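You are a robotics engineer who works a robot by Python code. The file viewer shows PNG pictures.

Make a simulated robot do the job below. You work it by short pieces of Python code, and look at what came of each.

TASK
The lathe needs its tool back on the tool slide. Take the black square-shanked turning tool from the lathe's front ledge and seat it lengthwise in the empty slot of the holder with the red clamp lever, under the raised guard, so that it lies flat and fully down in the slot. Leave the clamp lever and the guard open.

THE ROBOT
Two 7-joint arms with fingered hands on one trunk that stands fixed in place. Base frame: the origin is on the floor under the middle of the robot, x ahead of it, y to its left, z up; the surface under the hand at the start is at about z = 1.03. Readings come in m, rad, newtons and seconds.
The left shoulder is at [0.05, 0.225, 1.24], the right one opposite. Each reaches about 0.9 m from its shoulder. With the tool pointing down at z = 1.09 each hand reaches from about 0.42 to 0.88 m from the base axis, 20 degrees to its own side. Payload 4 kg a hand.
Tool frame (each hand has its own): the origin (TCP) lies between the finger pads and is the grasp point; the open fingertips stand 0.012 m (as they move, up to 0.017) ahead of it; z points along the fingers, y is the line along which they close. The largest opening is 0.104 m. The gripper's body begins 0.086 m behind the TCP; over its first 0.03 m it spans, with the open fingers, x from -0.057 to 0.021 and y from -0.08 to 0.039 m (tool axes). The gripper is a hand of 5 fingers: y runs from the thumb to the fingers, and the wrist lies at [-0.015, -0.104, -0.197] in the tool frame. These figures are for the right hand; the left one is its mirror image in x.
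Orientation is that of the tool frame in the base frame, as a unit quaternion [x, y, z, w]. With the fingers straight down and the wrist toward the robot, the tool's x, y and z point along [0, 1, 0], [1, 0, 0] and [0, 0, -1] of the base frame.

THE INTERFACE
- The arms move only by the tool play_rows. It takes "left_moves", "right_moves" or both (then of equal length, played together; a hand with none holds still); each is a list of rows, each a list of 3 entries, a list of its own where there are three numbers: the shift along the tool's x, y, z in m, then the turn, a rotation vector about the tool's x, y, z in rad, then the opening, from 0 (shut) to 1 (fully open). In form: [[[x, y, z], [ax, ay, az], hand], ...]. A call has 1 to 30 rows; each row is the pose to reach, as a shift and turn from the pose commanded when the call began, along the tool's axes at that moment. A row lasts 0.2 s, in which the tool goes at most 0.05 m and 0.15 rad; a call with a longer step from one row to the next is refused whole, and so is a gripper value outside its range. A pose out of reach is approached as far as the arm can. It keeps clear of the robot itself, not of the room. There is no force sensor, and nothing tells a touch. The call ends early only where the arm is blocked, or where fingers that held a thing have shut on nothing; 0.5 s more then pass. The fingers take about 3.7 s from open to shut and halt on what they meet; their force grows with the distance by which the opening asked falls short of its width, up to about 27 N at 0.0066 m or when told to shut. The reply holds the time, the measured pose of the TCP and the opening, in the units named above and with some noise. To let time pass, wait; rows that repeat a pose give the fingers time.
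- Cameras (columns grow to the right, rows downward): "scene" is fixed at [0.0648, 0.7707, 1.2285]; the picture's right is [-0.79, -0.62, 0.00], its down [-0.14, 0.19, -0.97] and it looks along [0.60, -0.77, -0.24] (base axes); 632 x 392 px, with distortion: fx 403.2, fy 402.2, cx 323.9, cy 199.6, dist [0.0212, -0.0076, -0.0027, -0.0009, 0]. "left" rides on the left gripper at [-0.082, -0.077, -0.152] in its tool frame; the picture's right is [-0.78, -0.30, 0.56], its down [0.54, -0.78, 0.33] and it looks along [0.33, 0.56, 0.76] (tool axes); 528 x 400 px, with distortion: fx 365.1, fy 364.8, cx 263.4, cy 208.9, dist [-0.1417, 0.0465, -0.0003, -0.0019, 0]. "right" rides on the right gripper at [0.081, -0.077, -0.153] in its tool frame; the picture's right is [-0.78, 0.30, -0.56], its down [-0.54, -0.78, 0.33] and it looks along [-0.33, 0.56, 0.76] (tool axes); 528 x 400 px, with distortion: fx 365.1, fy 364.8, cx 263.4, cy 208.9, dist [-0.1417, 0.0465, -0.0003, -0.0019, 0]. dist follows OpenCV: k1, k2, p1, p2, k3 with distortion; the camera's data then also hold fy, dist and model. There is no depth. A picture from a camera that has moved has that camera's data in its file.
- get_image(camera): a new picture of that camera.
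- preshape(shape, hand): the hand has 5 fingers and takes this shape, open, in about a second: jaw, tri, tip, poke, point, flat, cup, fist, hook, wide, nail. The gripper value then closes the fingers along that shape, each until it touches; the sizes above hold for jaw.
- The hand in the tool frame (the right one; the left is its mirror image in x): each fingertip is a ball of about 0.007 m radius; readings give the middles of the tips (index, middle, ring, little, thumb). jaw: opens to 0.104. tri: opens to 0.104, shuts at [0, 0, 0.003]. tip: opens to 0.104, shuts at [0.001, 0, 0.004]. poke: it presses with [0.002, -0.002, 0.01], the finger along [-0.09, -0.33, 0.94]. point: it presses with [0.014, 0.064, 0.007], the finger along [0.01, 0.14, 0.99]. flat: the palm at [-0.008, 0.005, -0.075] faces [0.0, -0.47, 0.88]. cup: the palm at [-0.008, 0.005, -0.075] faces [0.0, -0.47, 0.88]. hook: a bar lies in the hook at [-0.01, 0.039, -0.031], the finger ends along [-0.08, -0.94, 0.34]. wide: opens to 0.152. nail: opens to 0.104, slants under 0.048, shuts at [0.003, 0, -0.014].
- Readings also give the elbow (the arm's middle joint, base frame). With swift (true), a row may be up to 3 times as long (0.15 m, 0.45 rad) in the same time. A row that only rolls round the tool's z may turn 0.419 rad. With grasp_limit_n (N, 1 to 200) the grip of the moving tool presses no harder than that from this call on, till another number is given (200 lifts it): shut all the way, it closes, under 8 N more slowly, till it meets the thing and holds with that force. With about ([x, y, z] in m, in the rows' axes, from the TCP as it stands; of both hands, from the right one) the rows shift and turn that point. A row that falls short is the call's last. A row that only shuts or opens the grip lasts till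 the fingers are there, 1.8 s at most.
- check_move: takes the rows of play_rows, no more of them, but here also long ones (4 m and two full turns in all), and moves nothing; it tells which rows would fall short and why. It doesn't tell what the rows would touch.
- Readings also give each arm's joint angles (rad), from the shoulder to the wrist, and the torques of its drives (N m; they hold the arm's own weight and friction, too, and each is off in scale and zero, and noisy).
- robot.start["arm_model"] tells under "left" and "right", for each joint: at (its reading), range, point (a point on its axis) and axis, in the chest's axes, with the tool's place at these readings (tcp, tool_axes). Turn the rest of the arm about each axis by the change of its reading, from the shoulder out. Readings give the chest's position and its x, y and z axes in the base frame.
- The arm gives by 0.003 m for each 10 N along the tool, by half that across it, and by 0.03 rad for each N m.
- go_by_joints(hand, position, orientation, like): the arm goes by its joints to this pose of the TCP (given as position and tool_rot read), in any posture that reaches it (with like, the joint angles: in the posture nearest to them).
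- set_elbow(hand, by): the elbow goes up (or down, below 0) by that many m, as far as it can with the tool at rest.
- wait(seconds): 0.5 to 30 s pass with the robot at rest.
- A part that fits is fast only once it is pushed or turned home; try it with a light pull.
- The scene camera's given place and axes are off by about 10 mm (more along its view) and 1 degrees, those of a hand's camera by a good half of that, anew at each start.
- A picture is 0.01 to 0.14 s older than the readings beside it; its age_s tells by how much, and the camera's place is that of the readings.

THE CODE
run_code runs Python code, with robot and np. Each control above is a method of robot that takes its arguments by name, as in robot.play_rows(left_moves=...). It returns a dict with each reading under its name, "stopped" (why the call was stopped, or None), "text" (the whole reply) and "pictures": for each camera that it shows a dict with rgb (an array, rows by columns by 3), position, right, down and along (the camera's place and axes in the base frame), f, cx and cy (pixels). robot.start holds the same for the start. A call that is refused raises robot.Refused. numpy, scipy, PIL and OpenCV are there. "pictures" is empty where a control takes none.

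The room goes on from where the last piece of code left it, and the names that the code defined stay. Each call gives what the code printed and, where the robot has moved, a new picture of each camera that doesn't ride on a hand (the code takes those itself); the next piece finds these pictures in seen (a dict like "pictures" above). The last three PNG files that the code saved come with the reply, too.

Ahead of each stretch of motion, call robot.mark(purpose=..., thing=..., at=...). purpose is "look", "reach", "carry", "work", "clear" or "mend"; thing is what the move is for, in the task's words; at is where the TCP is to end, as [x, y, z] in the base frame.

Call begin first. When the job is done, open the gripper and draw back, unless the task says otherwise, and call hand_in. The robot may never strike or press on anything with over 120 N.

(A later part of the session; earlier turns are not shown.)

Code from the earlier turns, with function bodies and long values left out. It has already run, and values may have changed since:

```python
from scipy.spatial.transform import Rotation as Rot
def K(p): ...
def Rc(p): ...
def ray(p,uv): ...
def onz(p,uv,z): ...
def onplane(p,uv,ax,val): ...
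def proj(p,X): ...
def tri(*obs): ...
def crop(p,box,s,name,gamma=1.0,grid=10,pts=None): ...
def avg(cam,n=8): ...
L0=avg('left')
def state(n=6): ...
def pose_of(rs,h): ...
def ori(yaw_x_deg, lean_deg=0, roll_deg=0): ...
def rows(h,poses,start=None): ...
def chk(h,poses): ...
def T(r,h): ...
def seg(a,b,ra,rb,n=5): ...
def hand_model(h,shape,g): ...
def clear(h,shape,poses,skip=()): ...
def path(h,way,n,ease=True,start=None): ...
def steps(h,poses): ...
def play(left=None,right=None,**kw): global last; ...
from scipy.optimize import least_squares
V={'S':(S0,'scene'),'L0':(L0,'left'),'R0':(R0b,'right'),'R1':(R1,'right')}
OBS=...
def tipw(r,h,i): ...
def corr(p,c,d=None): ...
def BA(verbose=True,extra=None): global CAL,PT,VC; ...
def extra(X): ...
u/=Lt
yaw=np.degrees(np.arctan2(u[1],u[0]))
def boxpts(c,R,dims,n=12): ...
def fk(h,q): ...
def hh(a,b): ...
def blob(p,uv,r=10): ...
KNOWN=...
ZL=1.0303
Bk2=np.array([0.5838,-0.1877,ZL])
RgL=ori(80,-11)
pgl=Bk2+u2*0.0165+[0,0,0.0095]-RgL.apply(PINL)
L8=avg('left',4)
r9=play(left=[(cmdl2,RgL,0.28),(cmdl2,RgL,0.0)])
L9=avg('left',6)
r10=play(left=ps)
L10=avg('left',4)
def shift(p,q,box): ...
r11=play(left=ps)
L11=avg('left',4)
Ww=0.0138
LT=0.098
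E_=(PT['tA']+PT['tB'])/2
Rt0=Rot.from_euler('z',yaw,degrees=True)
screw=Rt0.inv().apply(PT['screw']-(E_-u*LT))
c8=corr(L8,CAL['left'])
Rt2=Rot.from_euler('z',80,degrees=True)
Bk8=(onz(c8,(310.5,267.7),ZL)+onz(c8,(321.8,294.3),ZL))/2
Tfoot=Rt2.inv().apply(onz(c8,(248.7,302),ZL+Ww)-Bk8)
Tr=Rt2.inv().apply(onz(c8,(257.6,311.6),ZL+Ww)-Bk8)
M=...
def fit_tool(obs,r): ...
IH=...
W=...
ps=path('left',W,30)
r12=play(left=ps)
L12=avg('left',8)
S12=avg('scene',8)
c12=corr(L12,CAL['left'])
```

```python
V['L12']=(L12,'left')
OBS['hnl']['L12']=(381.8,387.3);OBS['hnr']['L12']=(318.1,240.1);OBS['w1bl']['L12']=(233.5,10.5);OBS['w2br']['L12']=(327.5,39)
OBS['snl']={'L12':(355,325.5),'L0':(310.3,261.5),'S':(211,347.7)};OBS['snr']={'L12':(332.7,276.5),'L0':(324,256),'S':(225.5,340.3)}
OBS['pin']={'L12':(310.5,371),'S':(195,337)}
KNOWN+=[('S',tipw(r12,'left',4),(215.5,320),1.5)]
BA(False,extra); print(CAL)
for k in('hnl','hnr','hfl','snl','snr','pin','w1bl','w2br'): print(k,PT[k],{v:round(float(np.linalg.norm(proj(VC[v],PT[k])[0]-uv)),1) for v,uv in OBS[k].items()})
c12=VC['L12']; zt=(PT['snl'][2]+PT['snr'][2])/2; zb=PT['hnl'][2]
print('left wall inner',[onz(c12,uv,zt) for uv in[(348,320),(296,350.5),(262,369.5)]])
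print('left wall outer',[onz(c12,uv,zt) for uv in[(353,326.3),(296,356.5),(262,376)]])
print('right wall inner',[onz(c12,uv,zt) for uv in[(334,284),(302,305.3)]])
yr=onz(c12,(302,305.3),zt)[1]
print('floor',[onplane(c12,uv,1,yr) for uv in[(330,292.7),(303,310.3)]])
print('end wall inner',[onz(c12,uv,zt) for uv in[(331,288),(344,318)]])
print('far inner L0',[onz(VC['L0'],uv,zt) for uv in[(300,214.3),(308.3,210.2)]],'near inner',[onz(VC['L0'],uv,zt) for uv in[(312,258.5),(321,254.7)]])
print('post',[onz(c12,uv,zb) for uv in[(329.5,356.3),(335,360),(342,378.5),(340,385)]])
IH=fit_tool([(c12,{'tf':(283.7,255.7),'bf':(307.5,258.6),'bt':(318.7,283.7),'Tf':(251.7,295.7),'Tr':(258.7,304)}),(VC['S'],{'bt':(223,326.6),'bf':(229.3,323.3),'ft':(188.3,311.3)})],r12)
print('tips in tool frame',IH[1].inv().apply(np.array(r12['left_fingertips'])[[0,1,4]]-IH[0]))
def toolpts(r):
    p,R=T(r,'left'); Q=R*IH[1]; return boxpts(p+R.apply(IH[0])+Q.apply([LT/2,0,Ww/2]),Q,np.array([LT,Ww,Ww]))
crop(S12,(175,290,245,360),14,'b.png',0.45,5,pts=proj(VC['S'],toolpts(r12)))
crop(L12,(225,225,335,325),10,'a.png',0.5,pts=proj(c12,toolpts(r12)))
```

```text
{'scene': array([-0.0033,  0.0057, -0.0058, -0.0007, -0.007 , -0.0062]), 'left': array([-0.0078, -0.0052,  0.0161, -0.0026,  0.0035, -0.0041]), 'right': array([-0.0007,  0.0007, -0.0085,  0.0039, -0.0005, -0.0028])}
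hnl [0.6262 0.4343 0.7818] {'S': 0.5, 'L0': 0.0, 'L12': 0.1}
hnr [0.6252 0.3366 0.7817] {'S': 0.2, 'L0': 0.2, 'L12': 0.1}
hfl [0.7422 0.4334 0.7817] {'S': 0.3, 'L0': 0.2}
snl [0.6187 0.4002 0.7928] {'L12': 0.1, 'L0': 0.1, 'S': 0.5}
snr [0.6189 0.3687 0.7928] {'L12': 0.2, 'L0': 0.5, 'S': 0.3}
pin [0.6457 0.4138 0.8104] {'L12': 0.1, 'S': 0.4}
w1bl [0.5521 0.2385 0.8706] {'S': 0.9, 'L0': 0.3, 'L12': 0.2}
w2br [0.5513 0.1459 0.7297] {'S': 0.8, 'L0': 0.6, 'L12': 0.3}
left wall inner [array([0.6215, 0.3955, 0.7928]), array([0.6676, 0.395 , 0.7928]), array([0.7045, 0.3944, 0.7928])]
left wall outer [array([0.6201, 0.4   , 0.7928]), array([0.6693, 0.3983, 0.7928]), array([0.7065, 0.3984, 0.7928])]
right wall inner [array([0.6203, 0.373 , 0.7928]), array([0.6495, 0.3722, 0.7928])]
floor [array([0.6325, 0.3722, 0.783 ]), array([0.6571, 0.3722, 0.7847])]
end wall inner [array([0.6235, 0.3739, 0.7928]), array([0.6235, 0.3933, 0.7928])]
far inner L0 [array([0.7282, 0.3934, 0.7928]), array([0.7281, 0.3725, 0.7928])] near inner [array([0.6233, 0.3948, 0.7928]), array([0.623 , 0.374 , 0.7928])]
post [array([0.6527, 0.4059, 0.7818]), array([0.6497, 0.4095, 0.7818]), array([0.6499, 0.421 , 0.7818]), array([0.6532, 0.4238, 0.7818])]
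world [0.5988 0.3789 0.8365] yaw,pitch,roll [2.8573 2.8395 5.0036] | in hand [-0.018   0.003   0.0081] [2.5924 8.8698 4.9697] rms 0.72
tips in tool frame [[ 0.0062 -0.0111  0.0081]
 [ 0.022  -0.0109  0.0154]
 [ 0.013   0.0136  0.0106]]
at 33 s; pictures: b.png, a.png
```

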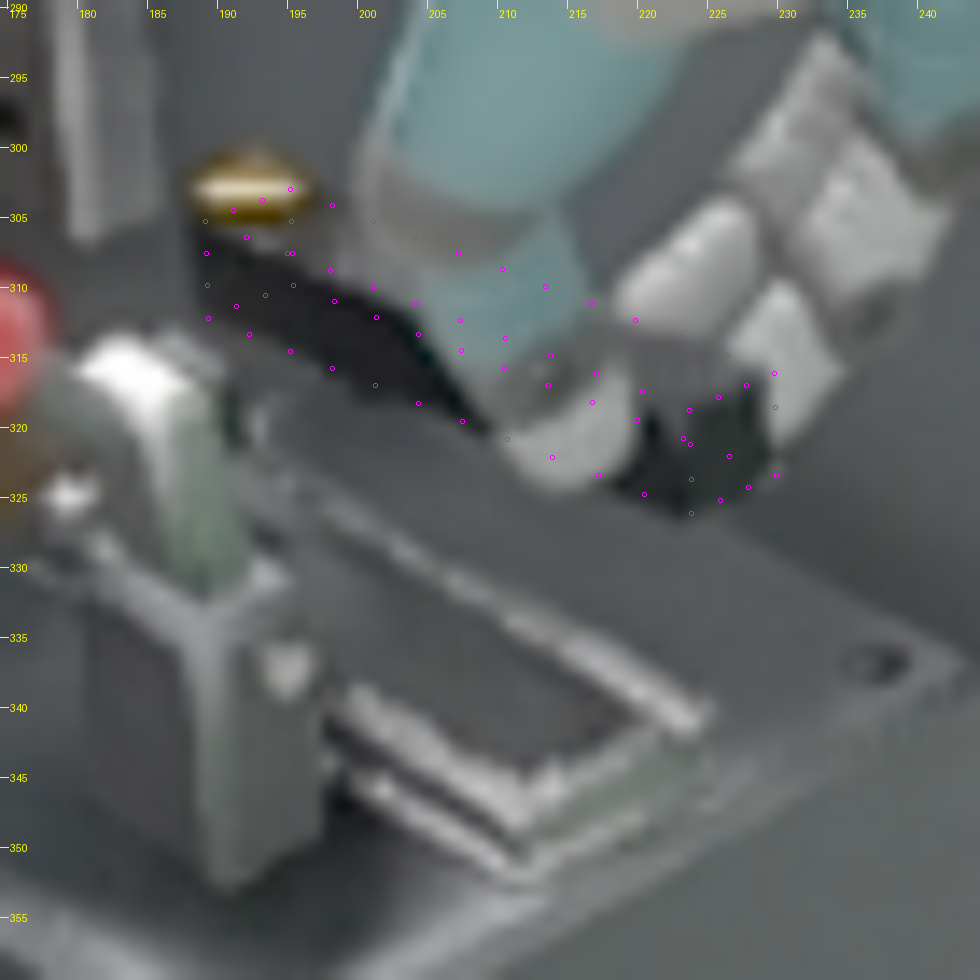

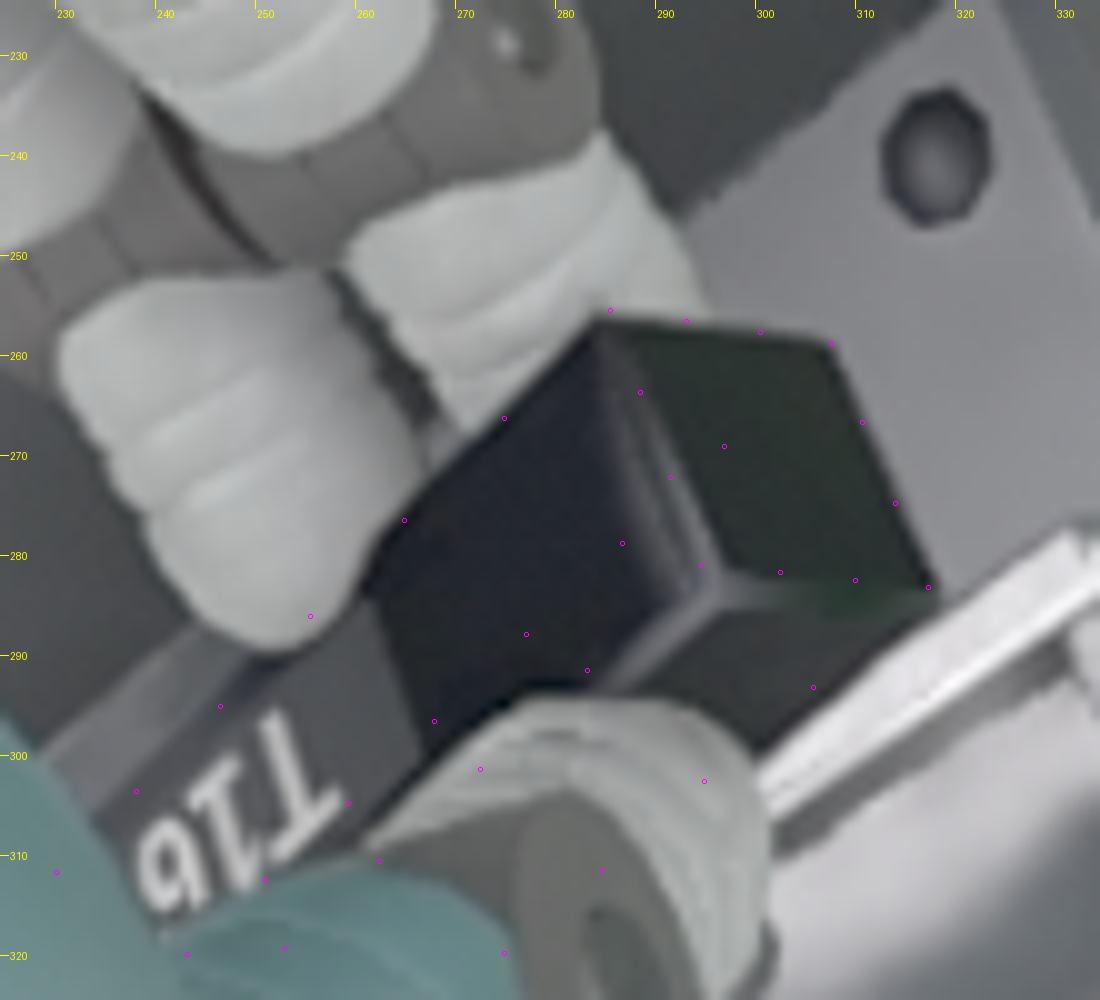

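```python
def fit2(obs,r,quiet=False):
    p,R=T(r,'left'); Rn=R*IH[1]; pn=p+R.apply(IH[0])
    def f(x):
        Q=Rot.from_rotvec(x[3:6])*Rn; o=pn+x[:3]; w=0.0142+x[6]; L=0.098+x[7]
        Mm={'tf':[0,-w/2,w],'tt':[0,w/2,w],'bf':[0,-w/2,0],'bt':[0,w/2,0],'Tf':[Tfoot[0],Tfoot[1],w],'Tr':[Tr[0],Tr[1],w],'screw':screw+[x[7],0,0],'ff':[L,-w/2,0],'ft':[L,w/2,0],'ftt':[L,w/2,w]}
        res=[]
        for c,d,s in obs:
            for k,uv in d.items():
                if k.startswith('e_'):
                    a,b=proj(c,o+Q.apply([Mm[k[2:]],np.array(Mm[k[2:]])+[.06,0,0]])); n=np.array([b[1]-a[1],a[0]-b[0]]);n/=np.linalg.norm(n)
                    res.append((np.array(uv)-a)@n/s)
                else: res.append((proj(c,o+Q.apply(Mm[k]))[0]-uv)/s)
        return np.concatenate(res+[x[:3]/0.005,x[3:6]/0.1,x[6:]/[0.0005,0.001]])
    s=least_squares(f,np.zeros(8),x_scale=0.01); Q=Rot.from_rotvec(s.x[3:6])*Rn; o=pn+s.x[:3]; sd=np.sqrt(np.diag(np.linalg.inv(s.jac.T@s.jac)))
    print('world',o,'far',o+Q.apply([.098,0,0]),'ypr',Q.as_euler('ZYX',degrees=True),'dims',s.x[6:]+[.0142,.098],'rms',np.sqrt(np.mean(s.fun**2)).round(2),'sd',sd[:3],np.degrees(sd[3:6]))
    return R.inv().apply(o-p),R.inv()*Q
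oL={'tf':(283.7,255.7),'bf':(307.5,258.6),'bt':(318.7,283.7),'tt':(295,284),'Tf':(251.7,295.7),'Tr':(258.7,304),'e_tf':[(262,278.5),(248,291.5),(233.5,306)],'e_bt':[(310,291),(300,299.5)]}
oS={'bt':(223,326.6),'bf':(229.3,323.3),'ft':(188.3,311.3),'screw':(192.7,301),'e_bt':[(200,316.3),(209,320.3)],'e_tt':[(189,306),(201,310.7)]}
IH=fit2([(c12,oL,0.8),(VC['S'],oS,0.5)],r12)
print('tips in tool frame',IH[1].inv().apply(np.array(r12['left_fingertips'])[[0,1,4]]-IH[0]))
def hand_for(o,ypr):
    Q=Rot.from_euler('ZYX',ypr,degrees=True); R=Q*IH[1].inv(); return np.array(o)-R.apply(IH[0]),R
pa,Ra=hand_for([0.6265,0.384,0.803],[-0.6,2.5,2]); pf,Rf=hand_for([0.627,0.384,0.789],[-0.6,2.5,2])
print(pa,pf,Rf.apply([-(-0.015),-0.104,-0.197])+pf)
print(clear('left','tri',[(pf,Rf,0.1)])); print(pf+Rf.apply(np.array(r12['left_fingertips'])))
chk('left',[(pa,Ra,0),(pf,Rf,0)])
```

```text
world [0.6    0.3782 0.8349] far [0.6978 0.3828 0.8317] ypr [2.6831 1.8855 2.4443] dims [0.0145 0.1002] rms 1.04 sd [0.0009 0.0006 0.001 ] [1.0596 0.6043 0.4548]
tips in tool frame [[ 0.0052 -0.0107  0.009 ]
 [ 0.021  -0.0107  0.0161]
 [ 0.012   0.0139  0.0126]]
[0.6405 0.387  0.8174] [0.641  0.387  0.8034] [0.6052 0.4936 0.9963]
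{'post': (0.0017, 'thumb', 0), 'block': (0.0079, 'index', 0), 'lever': (0.0146, 'thumb', 0), 'guardside': (0.056, 'wrist', 0), 'headstock': (0.0565, 'mid', 0)}
[[0.6324 0.3729 0.7974]
 [0.6486 0.3725 0.8038]
 [0.6467 0.3915 0.8729]
 [0.6569 0.3914 0.8818]
 [0.6397 0.3973 0.8015]]
every row is in reach
left fingertips at the last pose, as now bent (base frame): [[0.631, 0.374, 0.799], [0.647, 0.374, 0.805], [0.646, 0.394, 0.875], [0.656, 0.393, 0.883], [0.639, 0.399, 0.803]]
at 33 s; pictures: scene
```

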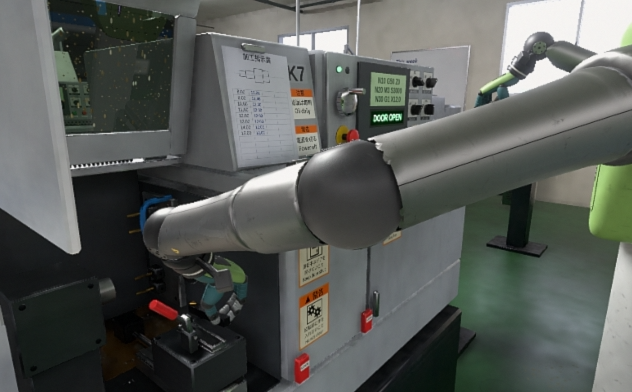

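```python
LT=0.0995;Ww=0.0142
pa,Ra=hand_for([0.626,0.384,0.802],[-0.6,2.5,2])
pc=pa+[0.001,-0.0012,0]
ps=path('left',[(pc+[-0.005,-0.001,0.015],Ra,0),(pc,Ra,0)],8); print(clear('left','tri',ps),steps('left',ps))
robot.mark(purpose='carry',thing='black turning tool',at=pf.tolist())
r13=play(left=ps)
L13=avg('left',8);S13=avg('scene',8)
print(shift(L12,L13,(243,295,259,311)),shift(L12,L13,(285,260,305,288)))
c13=corr(L13,CAL['left'])
sp=boxpts(np.array([0.6763,0.3835,0.7887]),Rot.from_euler('z',-0.6,degrees=True),np.array([.106,.0225,.0083]))
crop(L13,(200,180,380,400),5,'a.png',0.7,pts=np.r_[proj(c13,toolpts(r13)),proj(c13,np.array([PT[k] for k in('snl','snr','hnl','hnr','pin')]))])
crop(S13,(165,295,245,365),14,'b.png',0.5,5,pts=proj(VC['S'],toolpts(r13)))
p,R=T(r13,'left');print(p+R.apply(IH[0]),(R*IH[1]).as_euler('ZYX',degrees=True))
```

```text
{'post': (0.0035, 'thumb', 7), 'lever': (0.0126, 'thumb', 7), 'block': (0.0209, 'index', 7), 'guardside': (0.0467, 'wrist', 3), 'headstock': (0.0514, 'mid', 0)} (np.float64(0.0068056496370283714), 0.0144420931622452)
stopped: None t 35.4
left pos [0.6399 0.388  0.817 ] err [-0.0011  0.0022  0.0006] rot err [ 0.0043 -0.0007 -0.0002] open 0.0164
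  tips [[-0.0092, 0.0145, 0.0036], [0.0081, 0.0141, 0.0021], [0.0249, -0.0046, -0.0651], [0.0372, -0.005, -0.0707], [-0.0023, -0.0102, 0.0013]] 
  q [1.117, 0.735, -1.388, 0.656, 2.213, -1.175, -2.094] tau [23.13, 5.81, 6.24, 1.2, 0.62, 0.05, 0.03] elbow [0.2955, 0.445, 1.1249]
(array([0., 0.]), 0.9950312972068787) (array([0., 0.]), 0.9933370351791382)
[0.6259 0.3851 0.8025] [-0.5993  2.4643  2.2483]
at 35 s; pictures: scene, a.png, b.png
```

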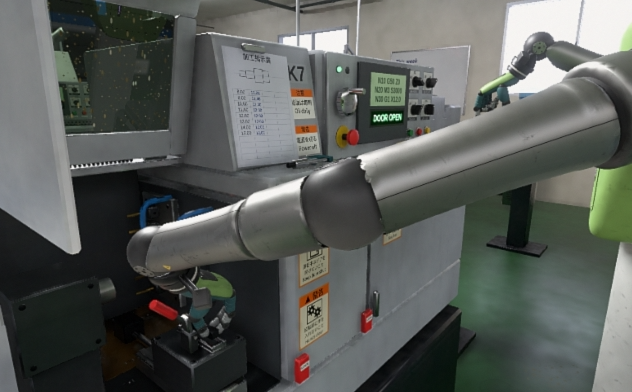

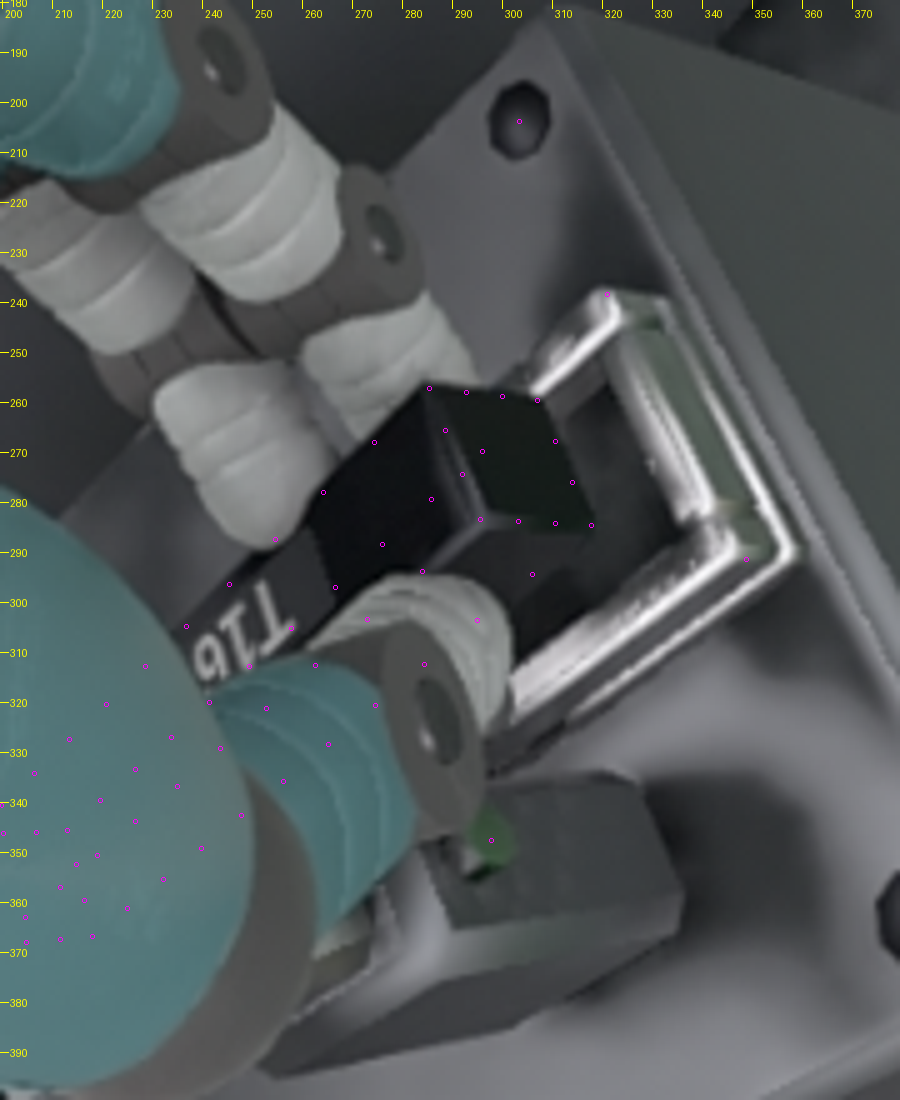

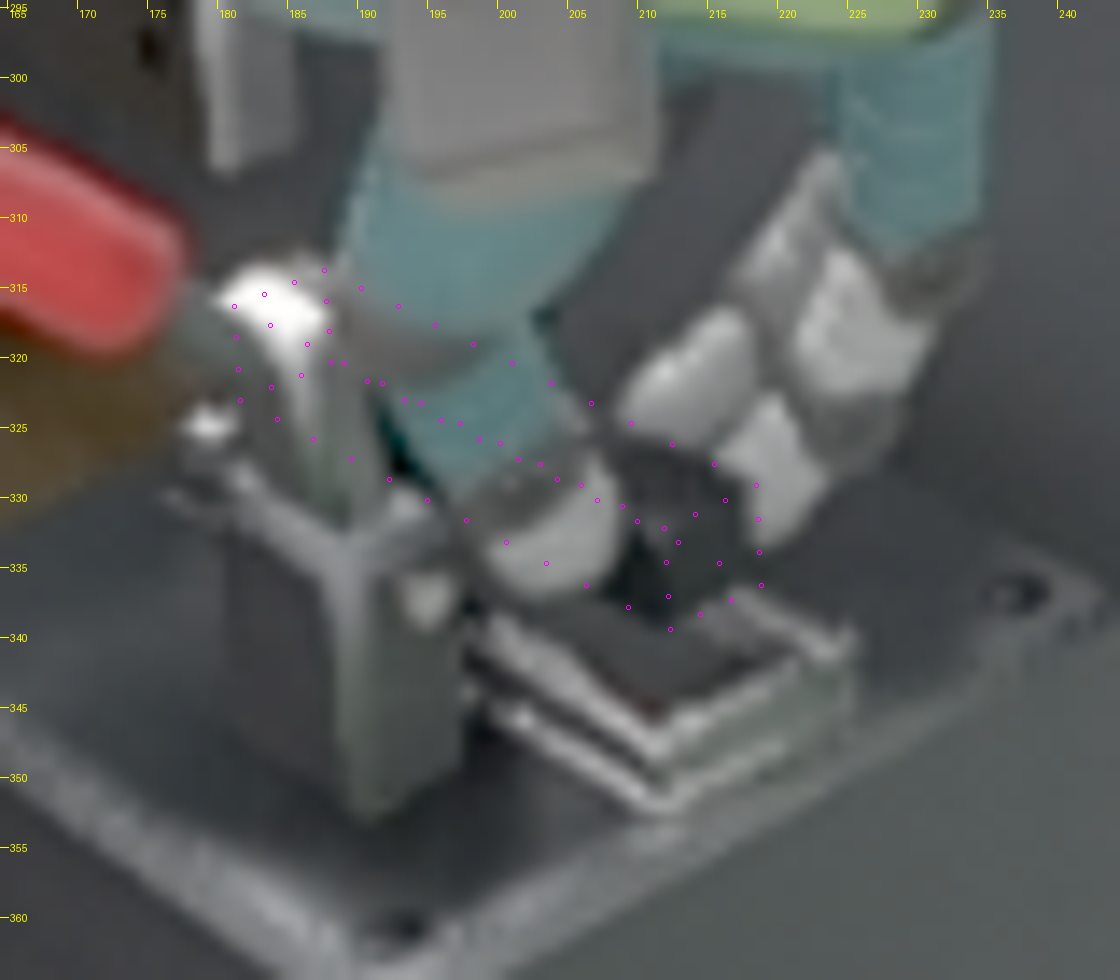

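```python
pf,Rf=hand_for([0.6262,0.384,0.791],[-0.6,3.7,1.5])
pc=pf+[0.001,-0.0018,-0.0004]
ps=path('left',[(pc,Rf,0)],6); print(clear('left','tri',ps),steps('left',ps))
r14=play(left=ps)
L14=avg('left',8);S14=avg('scene',8)
print(shift(L12,L14,(243,295,259,311)),shift(L12,L14,(285,260,305,288)))
c14=corr(L14,CAL['left'])
crop(L14,(220,210,360,380),6,'a.png',0.55,pts=np.r_[proj(c14,toolpts(r14)),proj(c14,np.array([PT[k] for k in('snl','snr','hnl','hnr','pin')]))])
crop(S14,(165,295,245,365),14,'b.png',0.5,5)
p,R=T(r14,'left');print(p+R.apply(IH[0]),(R*IH[1]).as_euler('ZYX',degrees=True))
```

```text
{'post': (0.0028, 'thumb', 5), 'block': (0.0094, 'index', 5), 'lever': (0.0127, 'thumb', 0), 'guardside': (0.0516, 'wrist', 0), 'headstock': (0.0564, 'mid', 5)} (np.float64(0.0024356222499356747), 0.0047059120744115624)
stopped: None t 36.7
left pos [0.6406 0.3874 0.8071] err [-0.0009  0.0021  0.0024] rot err [ 0.0031 -0.0031 -0.0001] open 0.0164
  tips [[-0.0086, 0.0136, 0.0027], [0.0081, 0.0141, 0.0021], [0.0249, -0.0046, -0.0651], [0.0372, -0.005, -0.0707], [-0.0018, -0.0114, 0.0011]] 
  q [1.108, 0.684, -1.375, 0.555, 2.222, -1.215, -2.133] tau [21.89, 3.95, 5.32, 1.07, 0.61, -0.21, -0.07] elbow [0.3043, 0.431, 1.1173]
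(array([-0.2,  0.2]), 0.9685247540473938) (array([0. , 0.6]), 0.9833955764770508)
[0.6264 0.3843 0.7929] [-0.5947  3.5265  1.6809]
at 37 s; pictures: scene, a.png, b.png
```

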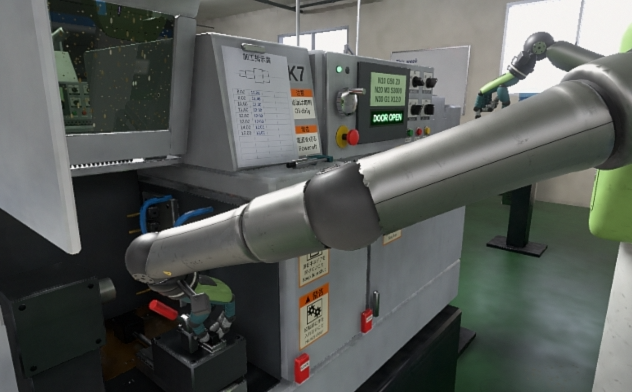

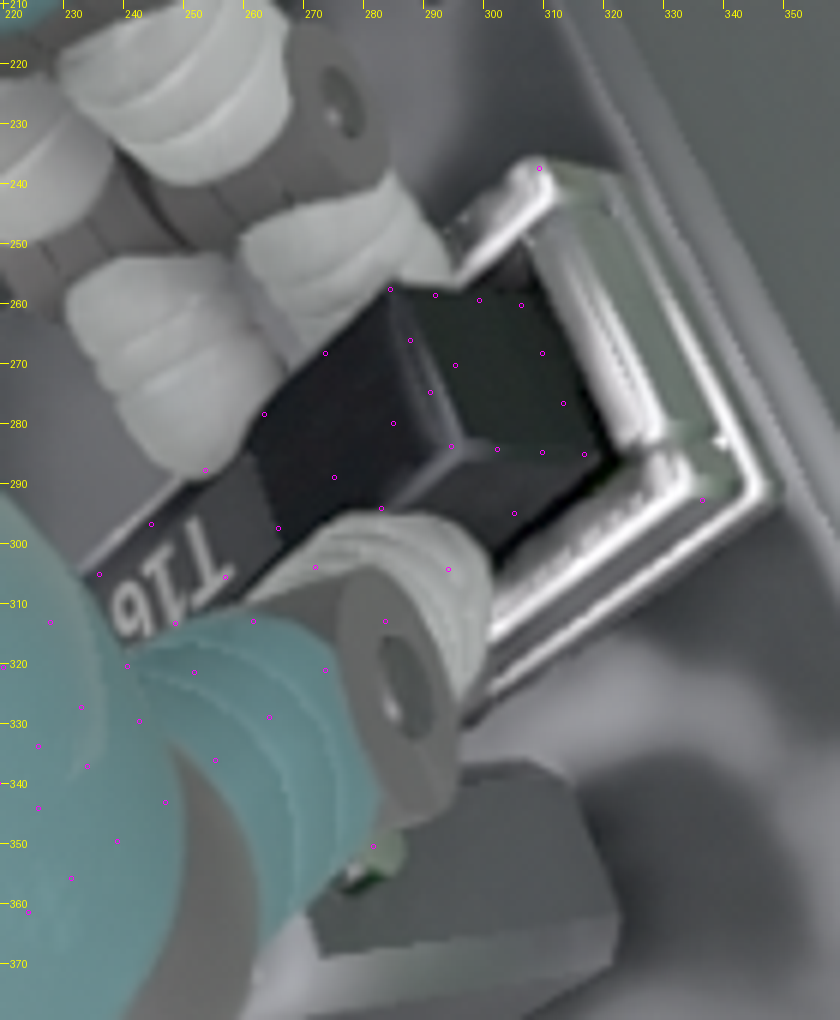

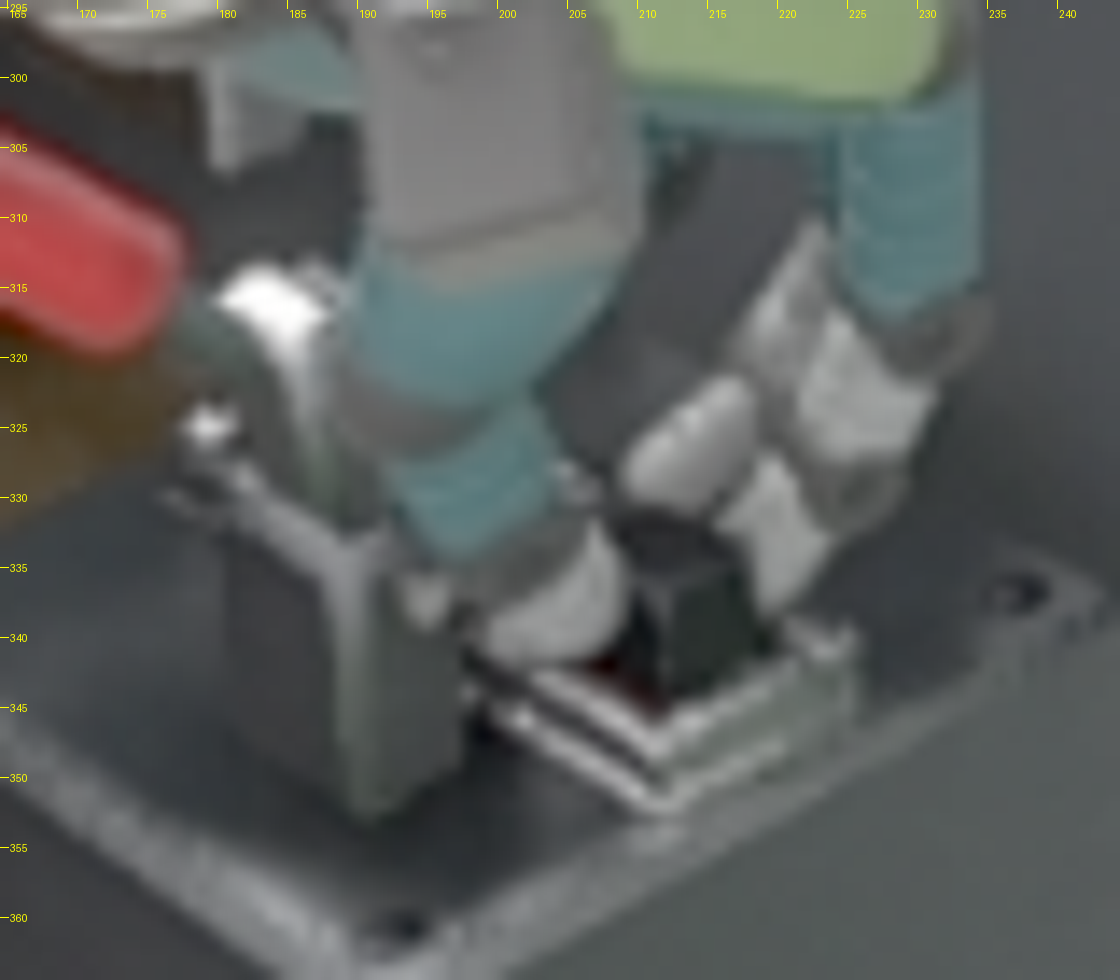

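```python
pc2=pc+[0,0,-0.0022]
robot.mark(purpose='carry',thing='black turning tool',at=pc2.tolist())
r15=play(left=[(pc+[0,0,-0.0012],Rf,0),(pc2,Rf,0),(pc2,Rf,0.06),(pc2,Rf,0.2)])
L15=avg('left',8);S15=avg('scene',8)
c15=corr(L15,CAL['left'])
seat=boxpts(np.array([0.6763,0.3835,0.7845+Ww/2]),Rot.from_euler('z',-0.6,degrees=True),np.array([LT,Ww,Ww]))
crop(L15,(220,210,360,380),6,'a.png',0.55,pts=proj(c15,seat))
crop(S15,(165,295,245,365),14,'b.png',0.5,5)
```

```text
stopped: None t 38.4
left pos [0.6411 0.3868 0.806 ] err [-0.0004  0.0015  0.0035] rot err [ 0.0011 -0.003  -0.0004] open 0.0218
  tips [[-0.0081, 0.0147, 0.002], [0.0074, 0.0149, 0.0035], [0.0253, -0.0071, -0.0606], [0.0353, -0.0084, -0.0671], [-0.0004, -0.0154, 0.0022]] 
  q [1.105, 0.679, -1.372, 0.545, 2.222, -1.218, -2.14] tau [19.3, 3.84, 3.62, 0.99, 0.3, 0.42, 0.02] elbow [0.3063, 0.4294, 1.1176]
at 38 s; pictures: scene, a.png, b.png
```

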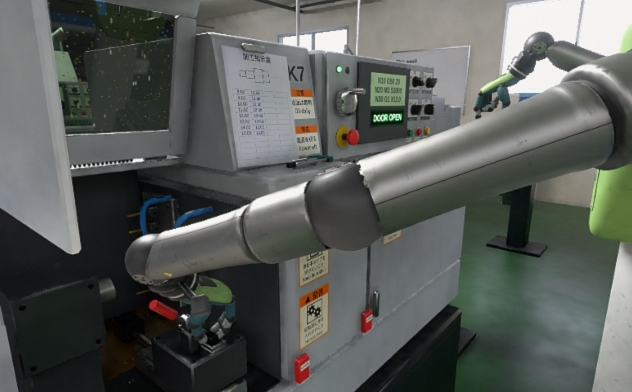

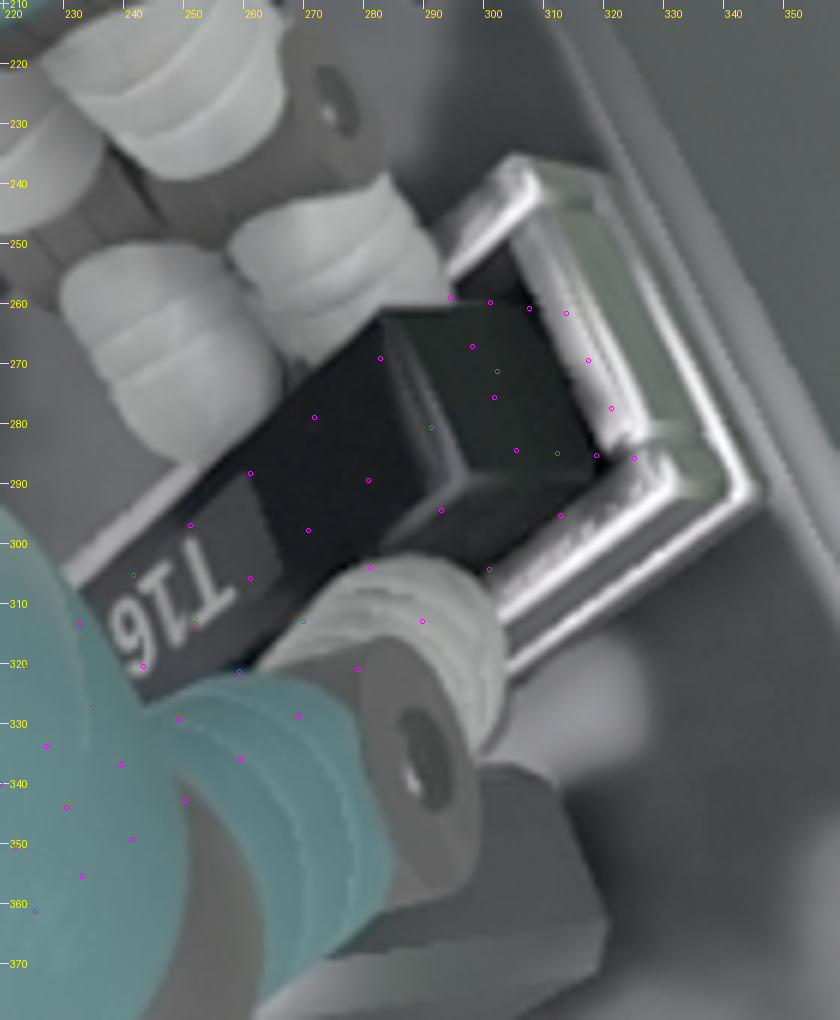

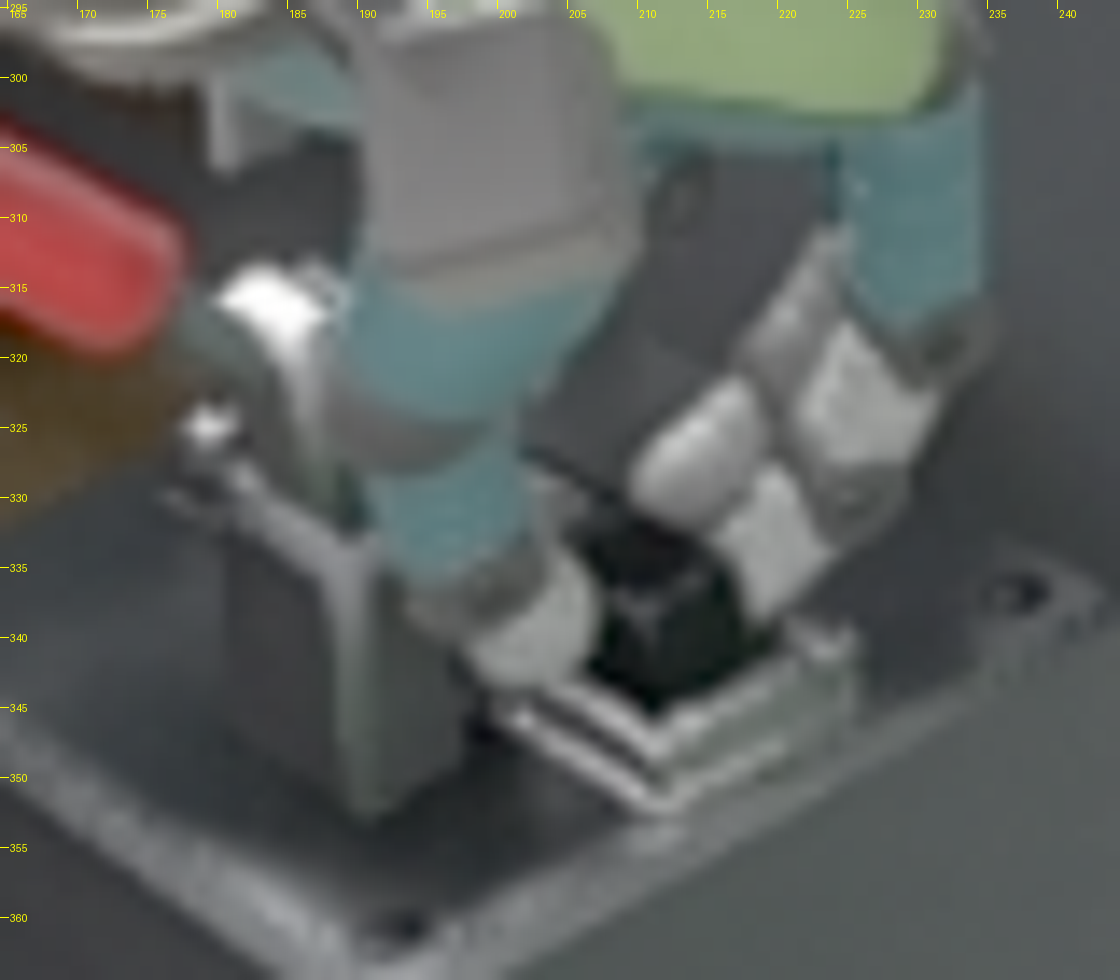

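```python
pc3=pc2+[-0.001,-0.001,0.003]
robot.mark(purpose='clear',thing='black turning tool',at=pc3.tolist())
r16=play(left=[(pc2+[0,-0.0005,0.0015],Rf,0.25),(pc3,Rf,0.29)])
L16=avg('left',8);S16=avg('scene',8)
c16=corr(L16,CAL['left'])
crop(L16,(220,210,360,380),6,'a.png',0.55,pts=proj(c16,seat))
crop(S16,(165,295,245,365),14,'b.png',0.5,5,pts=proj(VC['S'],seat))
```

```text
stopped: None t 39.3
left pos [0.6401 0.3868 0.8061] err [-0.0004  0.0025  0.0006] rot err [ 0.0032 -0.0011 -0.0001] open 0.029
  tips [[-0.0076, 0.0163, 0.0012], [0.0084, 0.0199, 0.0032], [0.0253, -0.0069, -0.0592], [0.0376, -0.0082, -0.0667], [-0.0013, -0.019, 0.0019]] 
  q [1.122, 0.693, -1.436, 0.567, 2.272, -1.199, -2.138] tau [20.67, 3.5, 5.38, 0.31, 0.54, -0.35, 0.02] elbow [0.3057, 0.434, 1.1179]
at 39 s; pictures: scene, a.png, b.png
```

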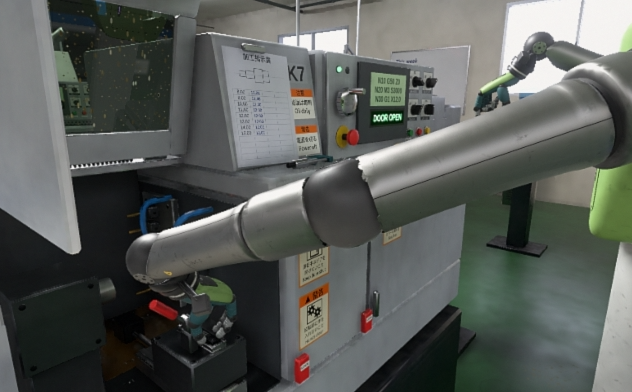

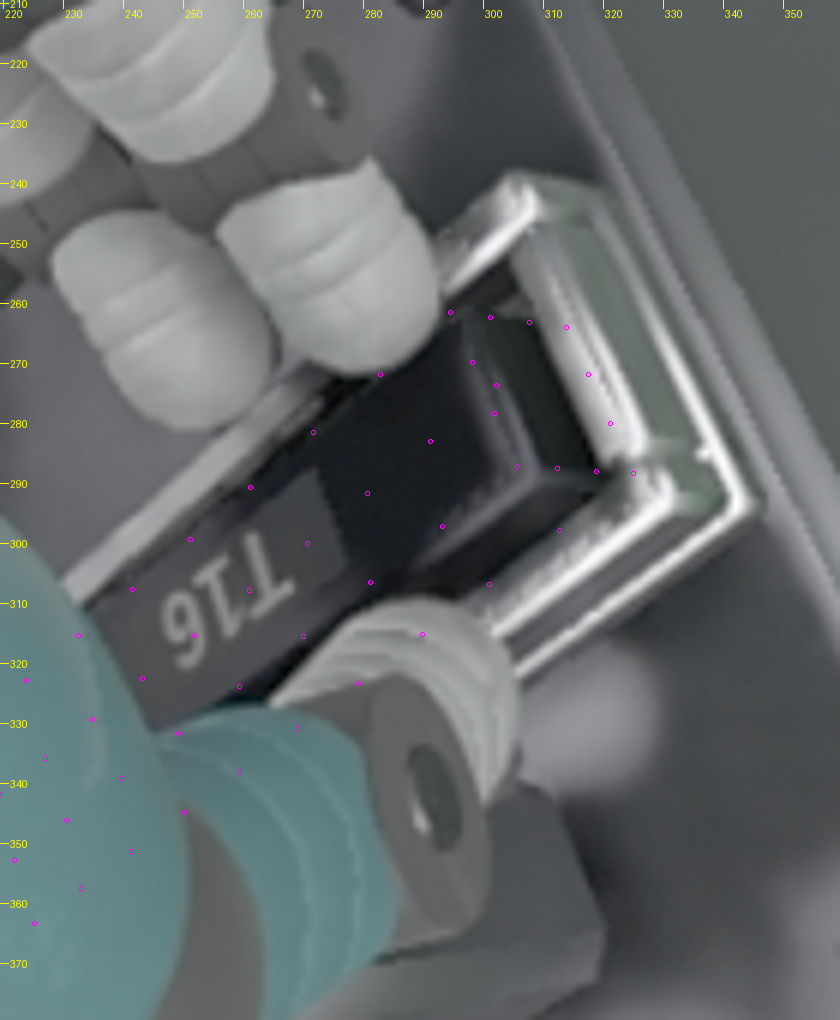

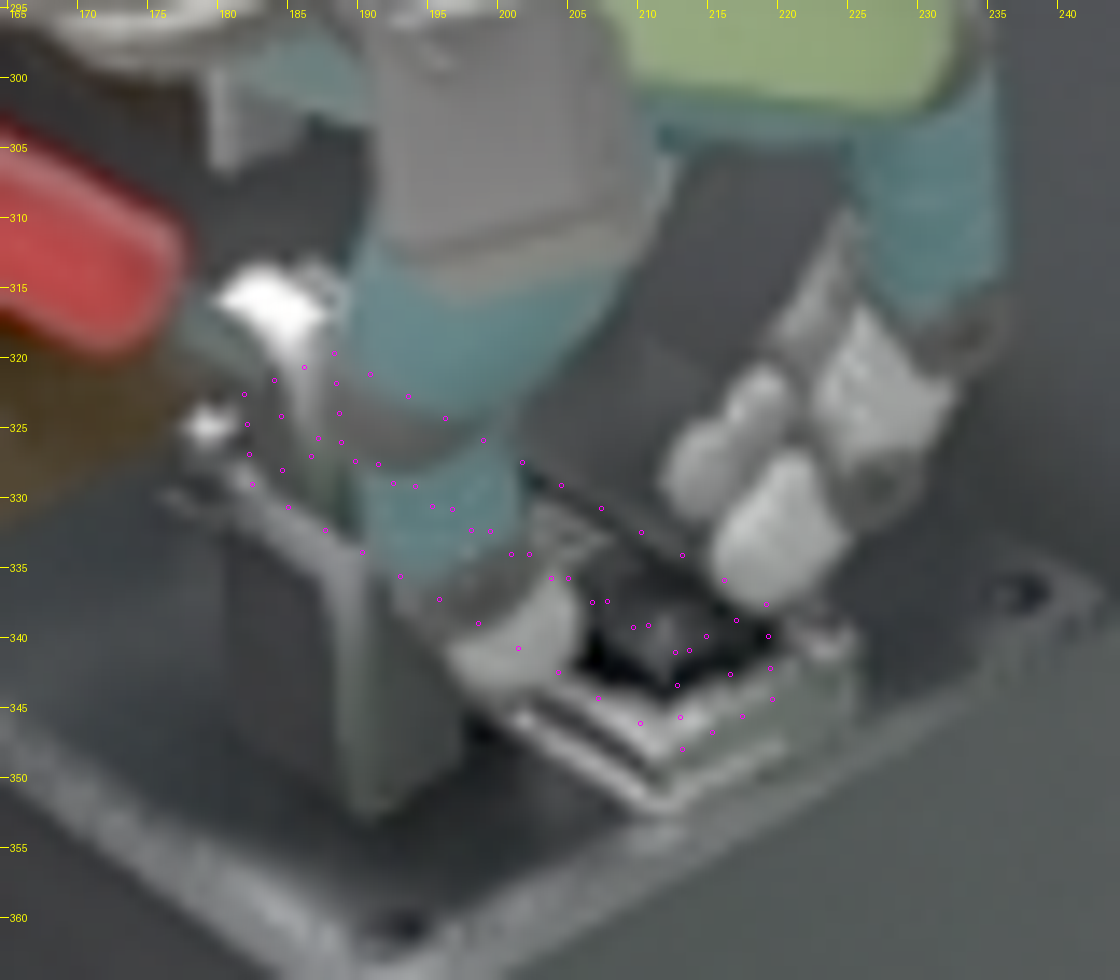

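```python
p16,Q16=T(r16,'left')
def cam_at(p,R):
    c=dict(c16); D=R*Q16.inv(); c['position']=np.array(p)+D.apply(c16['position']-p16)
    for k in('right','down','along'): c[k]=D.apply(c16[k])
    return c
ends=np.array([[0.62,0.384,0.795],[0.733,0.383,0.795]])
for p,o in [([0.56,0.37,0.95],(0,-17)),([0.57,0.39,0.97],(10,0)),([0.55,0.39,0.98],(30,-5)),([0.48,0.38,1.02],(40,-10)),([0.46,0.38,1.02],(55,-10)),([0.46,0.38,1.02],(65,0)),([0.46,0.38,1.0],(80,0))]:
    c=cam_at(p,ori(*o)); print(p,o,proj(c,ends).round().tolist(),c['position'])
W=[([0.635,0.381,0.828],Rf,0.29),([0.59,0.379,0.89],ori(3,-14),0.32),([0.52,0.38,0.97],ori(28,-8),0.5),([0.45,0.38,1.03],ori(65,0),0.8)]
ps=path('left',W,20); print(clear('left','tri',ps),clear('left','tri',ps[3:]),steps('left',ps)); chk('left',ps)
```

```text
[0.56, 0.37, 0.95] (0, -17) [[373.0, 344.0], [288.0, 387.0]] [0.4461 0.4317 1.0675]
[0.57, 0.39, 0.97] (10, 0) [[329.0, 331.0], [232.0, 356.0]] [0.4859 0.4378 1.1157]
[0.55, 0.39, 0.98] (30, -5) [[331.0, 305.0], [244.0, 297.0]] [0.4438 0.4    1.1186]
[0.48, 0.38, 1.02] (40, -10) [[313.0, 284.0], [249.0, 268.0]] [0.3647 0.3638 1.1505]
[0.46, 0.38, 1.02] (55, -10) [[310.0, 248.0], [254.0, 217.0]] [0.3528 0.3345 1.1505]
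[0.46, 0.38, 1.02] (65, 0) [[289.0, 242.0], [239.0, 199.0]] [0.3726 0.3385 1.1657]
[0.46, 0.38, 1.0] (80, 0) [[304.0, 211.0], [263.0, 154.0]] [0.3863 0.3173 1.1457]
{'post': (0.0019, 'thumb', 0), 'lever': (0.013, 'thumb', 0), 'block': (0.0213, 'index', 0), 'headstock': (0.0427, 'index', 8), 'guardside': (0.0481, 'wrist', 2)} {'post': (0.0253, 'thumb', 0), 'lever': (0.0369, 'thumb', 0), 'headstock': (0.0427, 'index', 5), 'guardside': (0.0494, 'wrist', 0)} (np.float64(0.022894787614842933), 0.10571764929527994)
every row is in reach
left fingertips at the last pose, as now bent (base frame): [[0.46, 0.368, 1.03], [0.471, 0.38, 1.028], [0.453, 0.407, 1.091], [0.458, 0.418, 1.098], [0.431, 0.389, 1.029]]
at 39 s; pictures: scene
```

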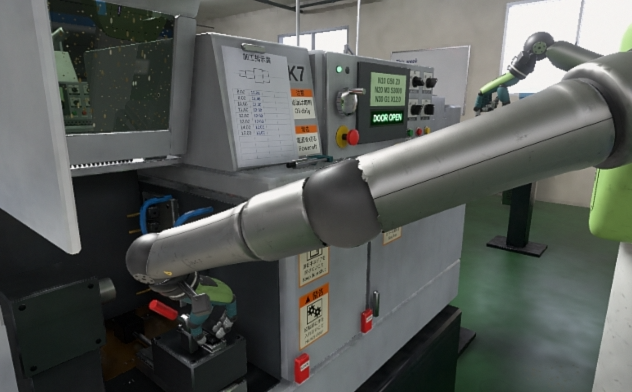

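```python
W=[([0.635,0.381,0.828],Rf,0.29),([0.585,0.38,0.89],ori(5,-14),0.36),([0.48,0.385,1.005],ori(40,-10),1.0)]
ps=path('left',W,22); print(clear('left','tri',ps[3:]),steps('left',ps))
robot.mark(purpose='clear',thing='black turning tool',at=W[-1][0])
r17=play(left=ps)
L17=avg('left',10);S17=avg('scene',10)
c17=corr(L17,CAL['left'])
crop(L17,(220,225,350,335),9,'a.png',0.55)
crop(S17,(140,290,250,370),10,'b.png',0.5,5)
crop(L17,(235,250,335,305),12,'c.png',0.55,5,pts=proj(c17,seat))
```

```text
{'post': (0.0103, 'thumb', 0), 'lever': (0.0198, 'thumb', 0), 'headstock': (0.0416, 'index', 9), 'block': (0.0438, 'index', 0), 'guardside': (0.0478, 'wrist', 1)} (np.float64(0.015500740521090902), 0.05431019808335655)
stopped: None t 44.0
left pos [0.4794 0.3857 1.0065] err [-0.0006  0.0007  0.0015] rot err [ 0.0007 -0.0063 -0.0016] open 0.1005
  tips [[-0.0091, 0.0584, 0.0033], [0.0094, 0.0587, 0.004], [0.0249, -0.0073, -0.0552], [0.037, -0.0084, -0.0616], [-0.0002, -0.0588, 0.0022]] 
  q [1.384, 1.515, -1.489, 1.944, 1.7, -0.826, -0.579] tau [10.91, 2.11, 10.04, -0.23, 0.14, 1.01, 0.02] elbow [0.0871, 0.5716, 1.2332]
at 44 s; pictures: scene, a.png, b.png, c.png
```

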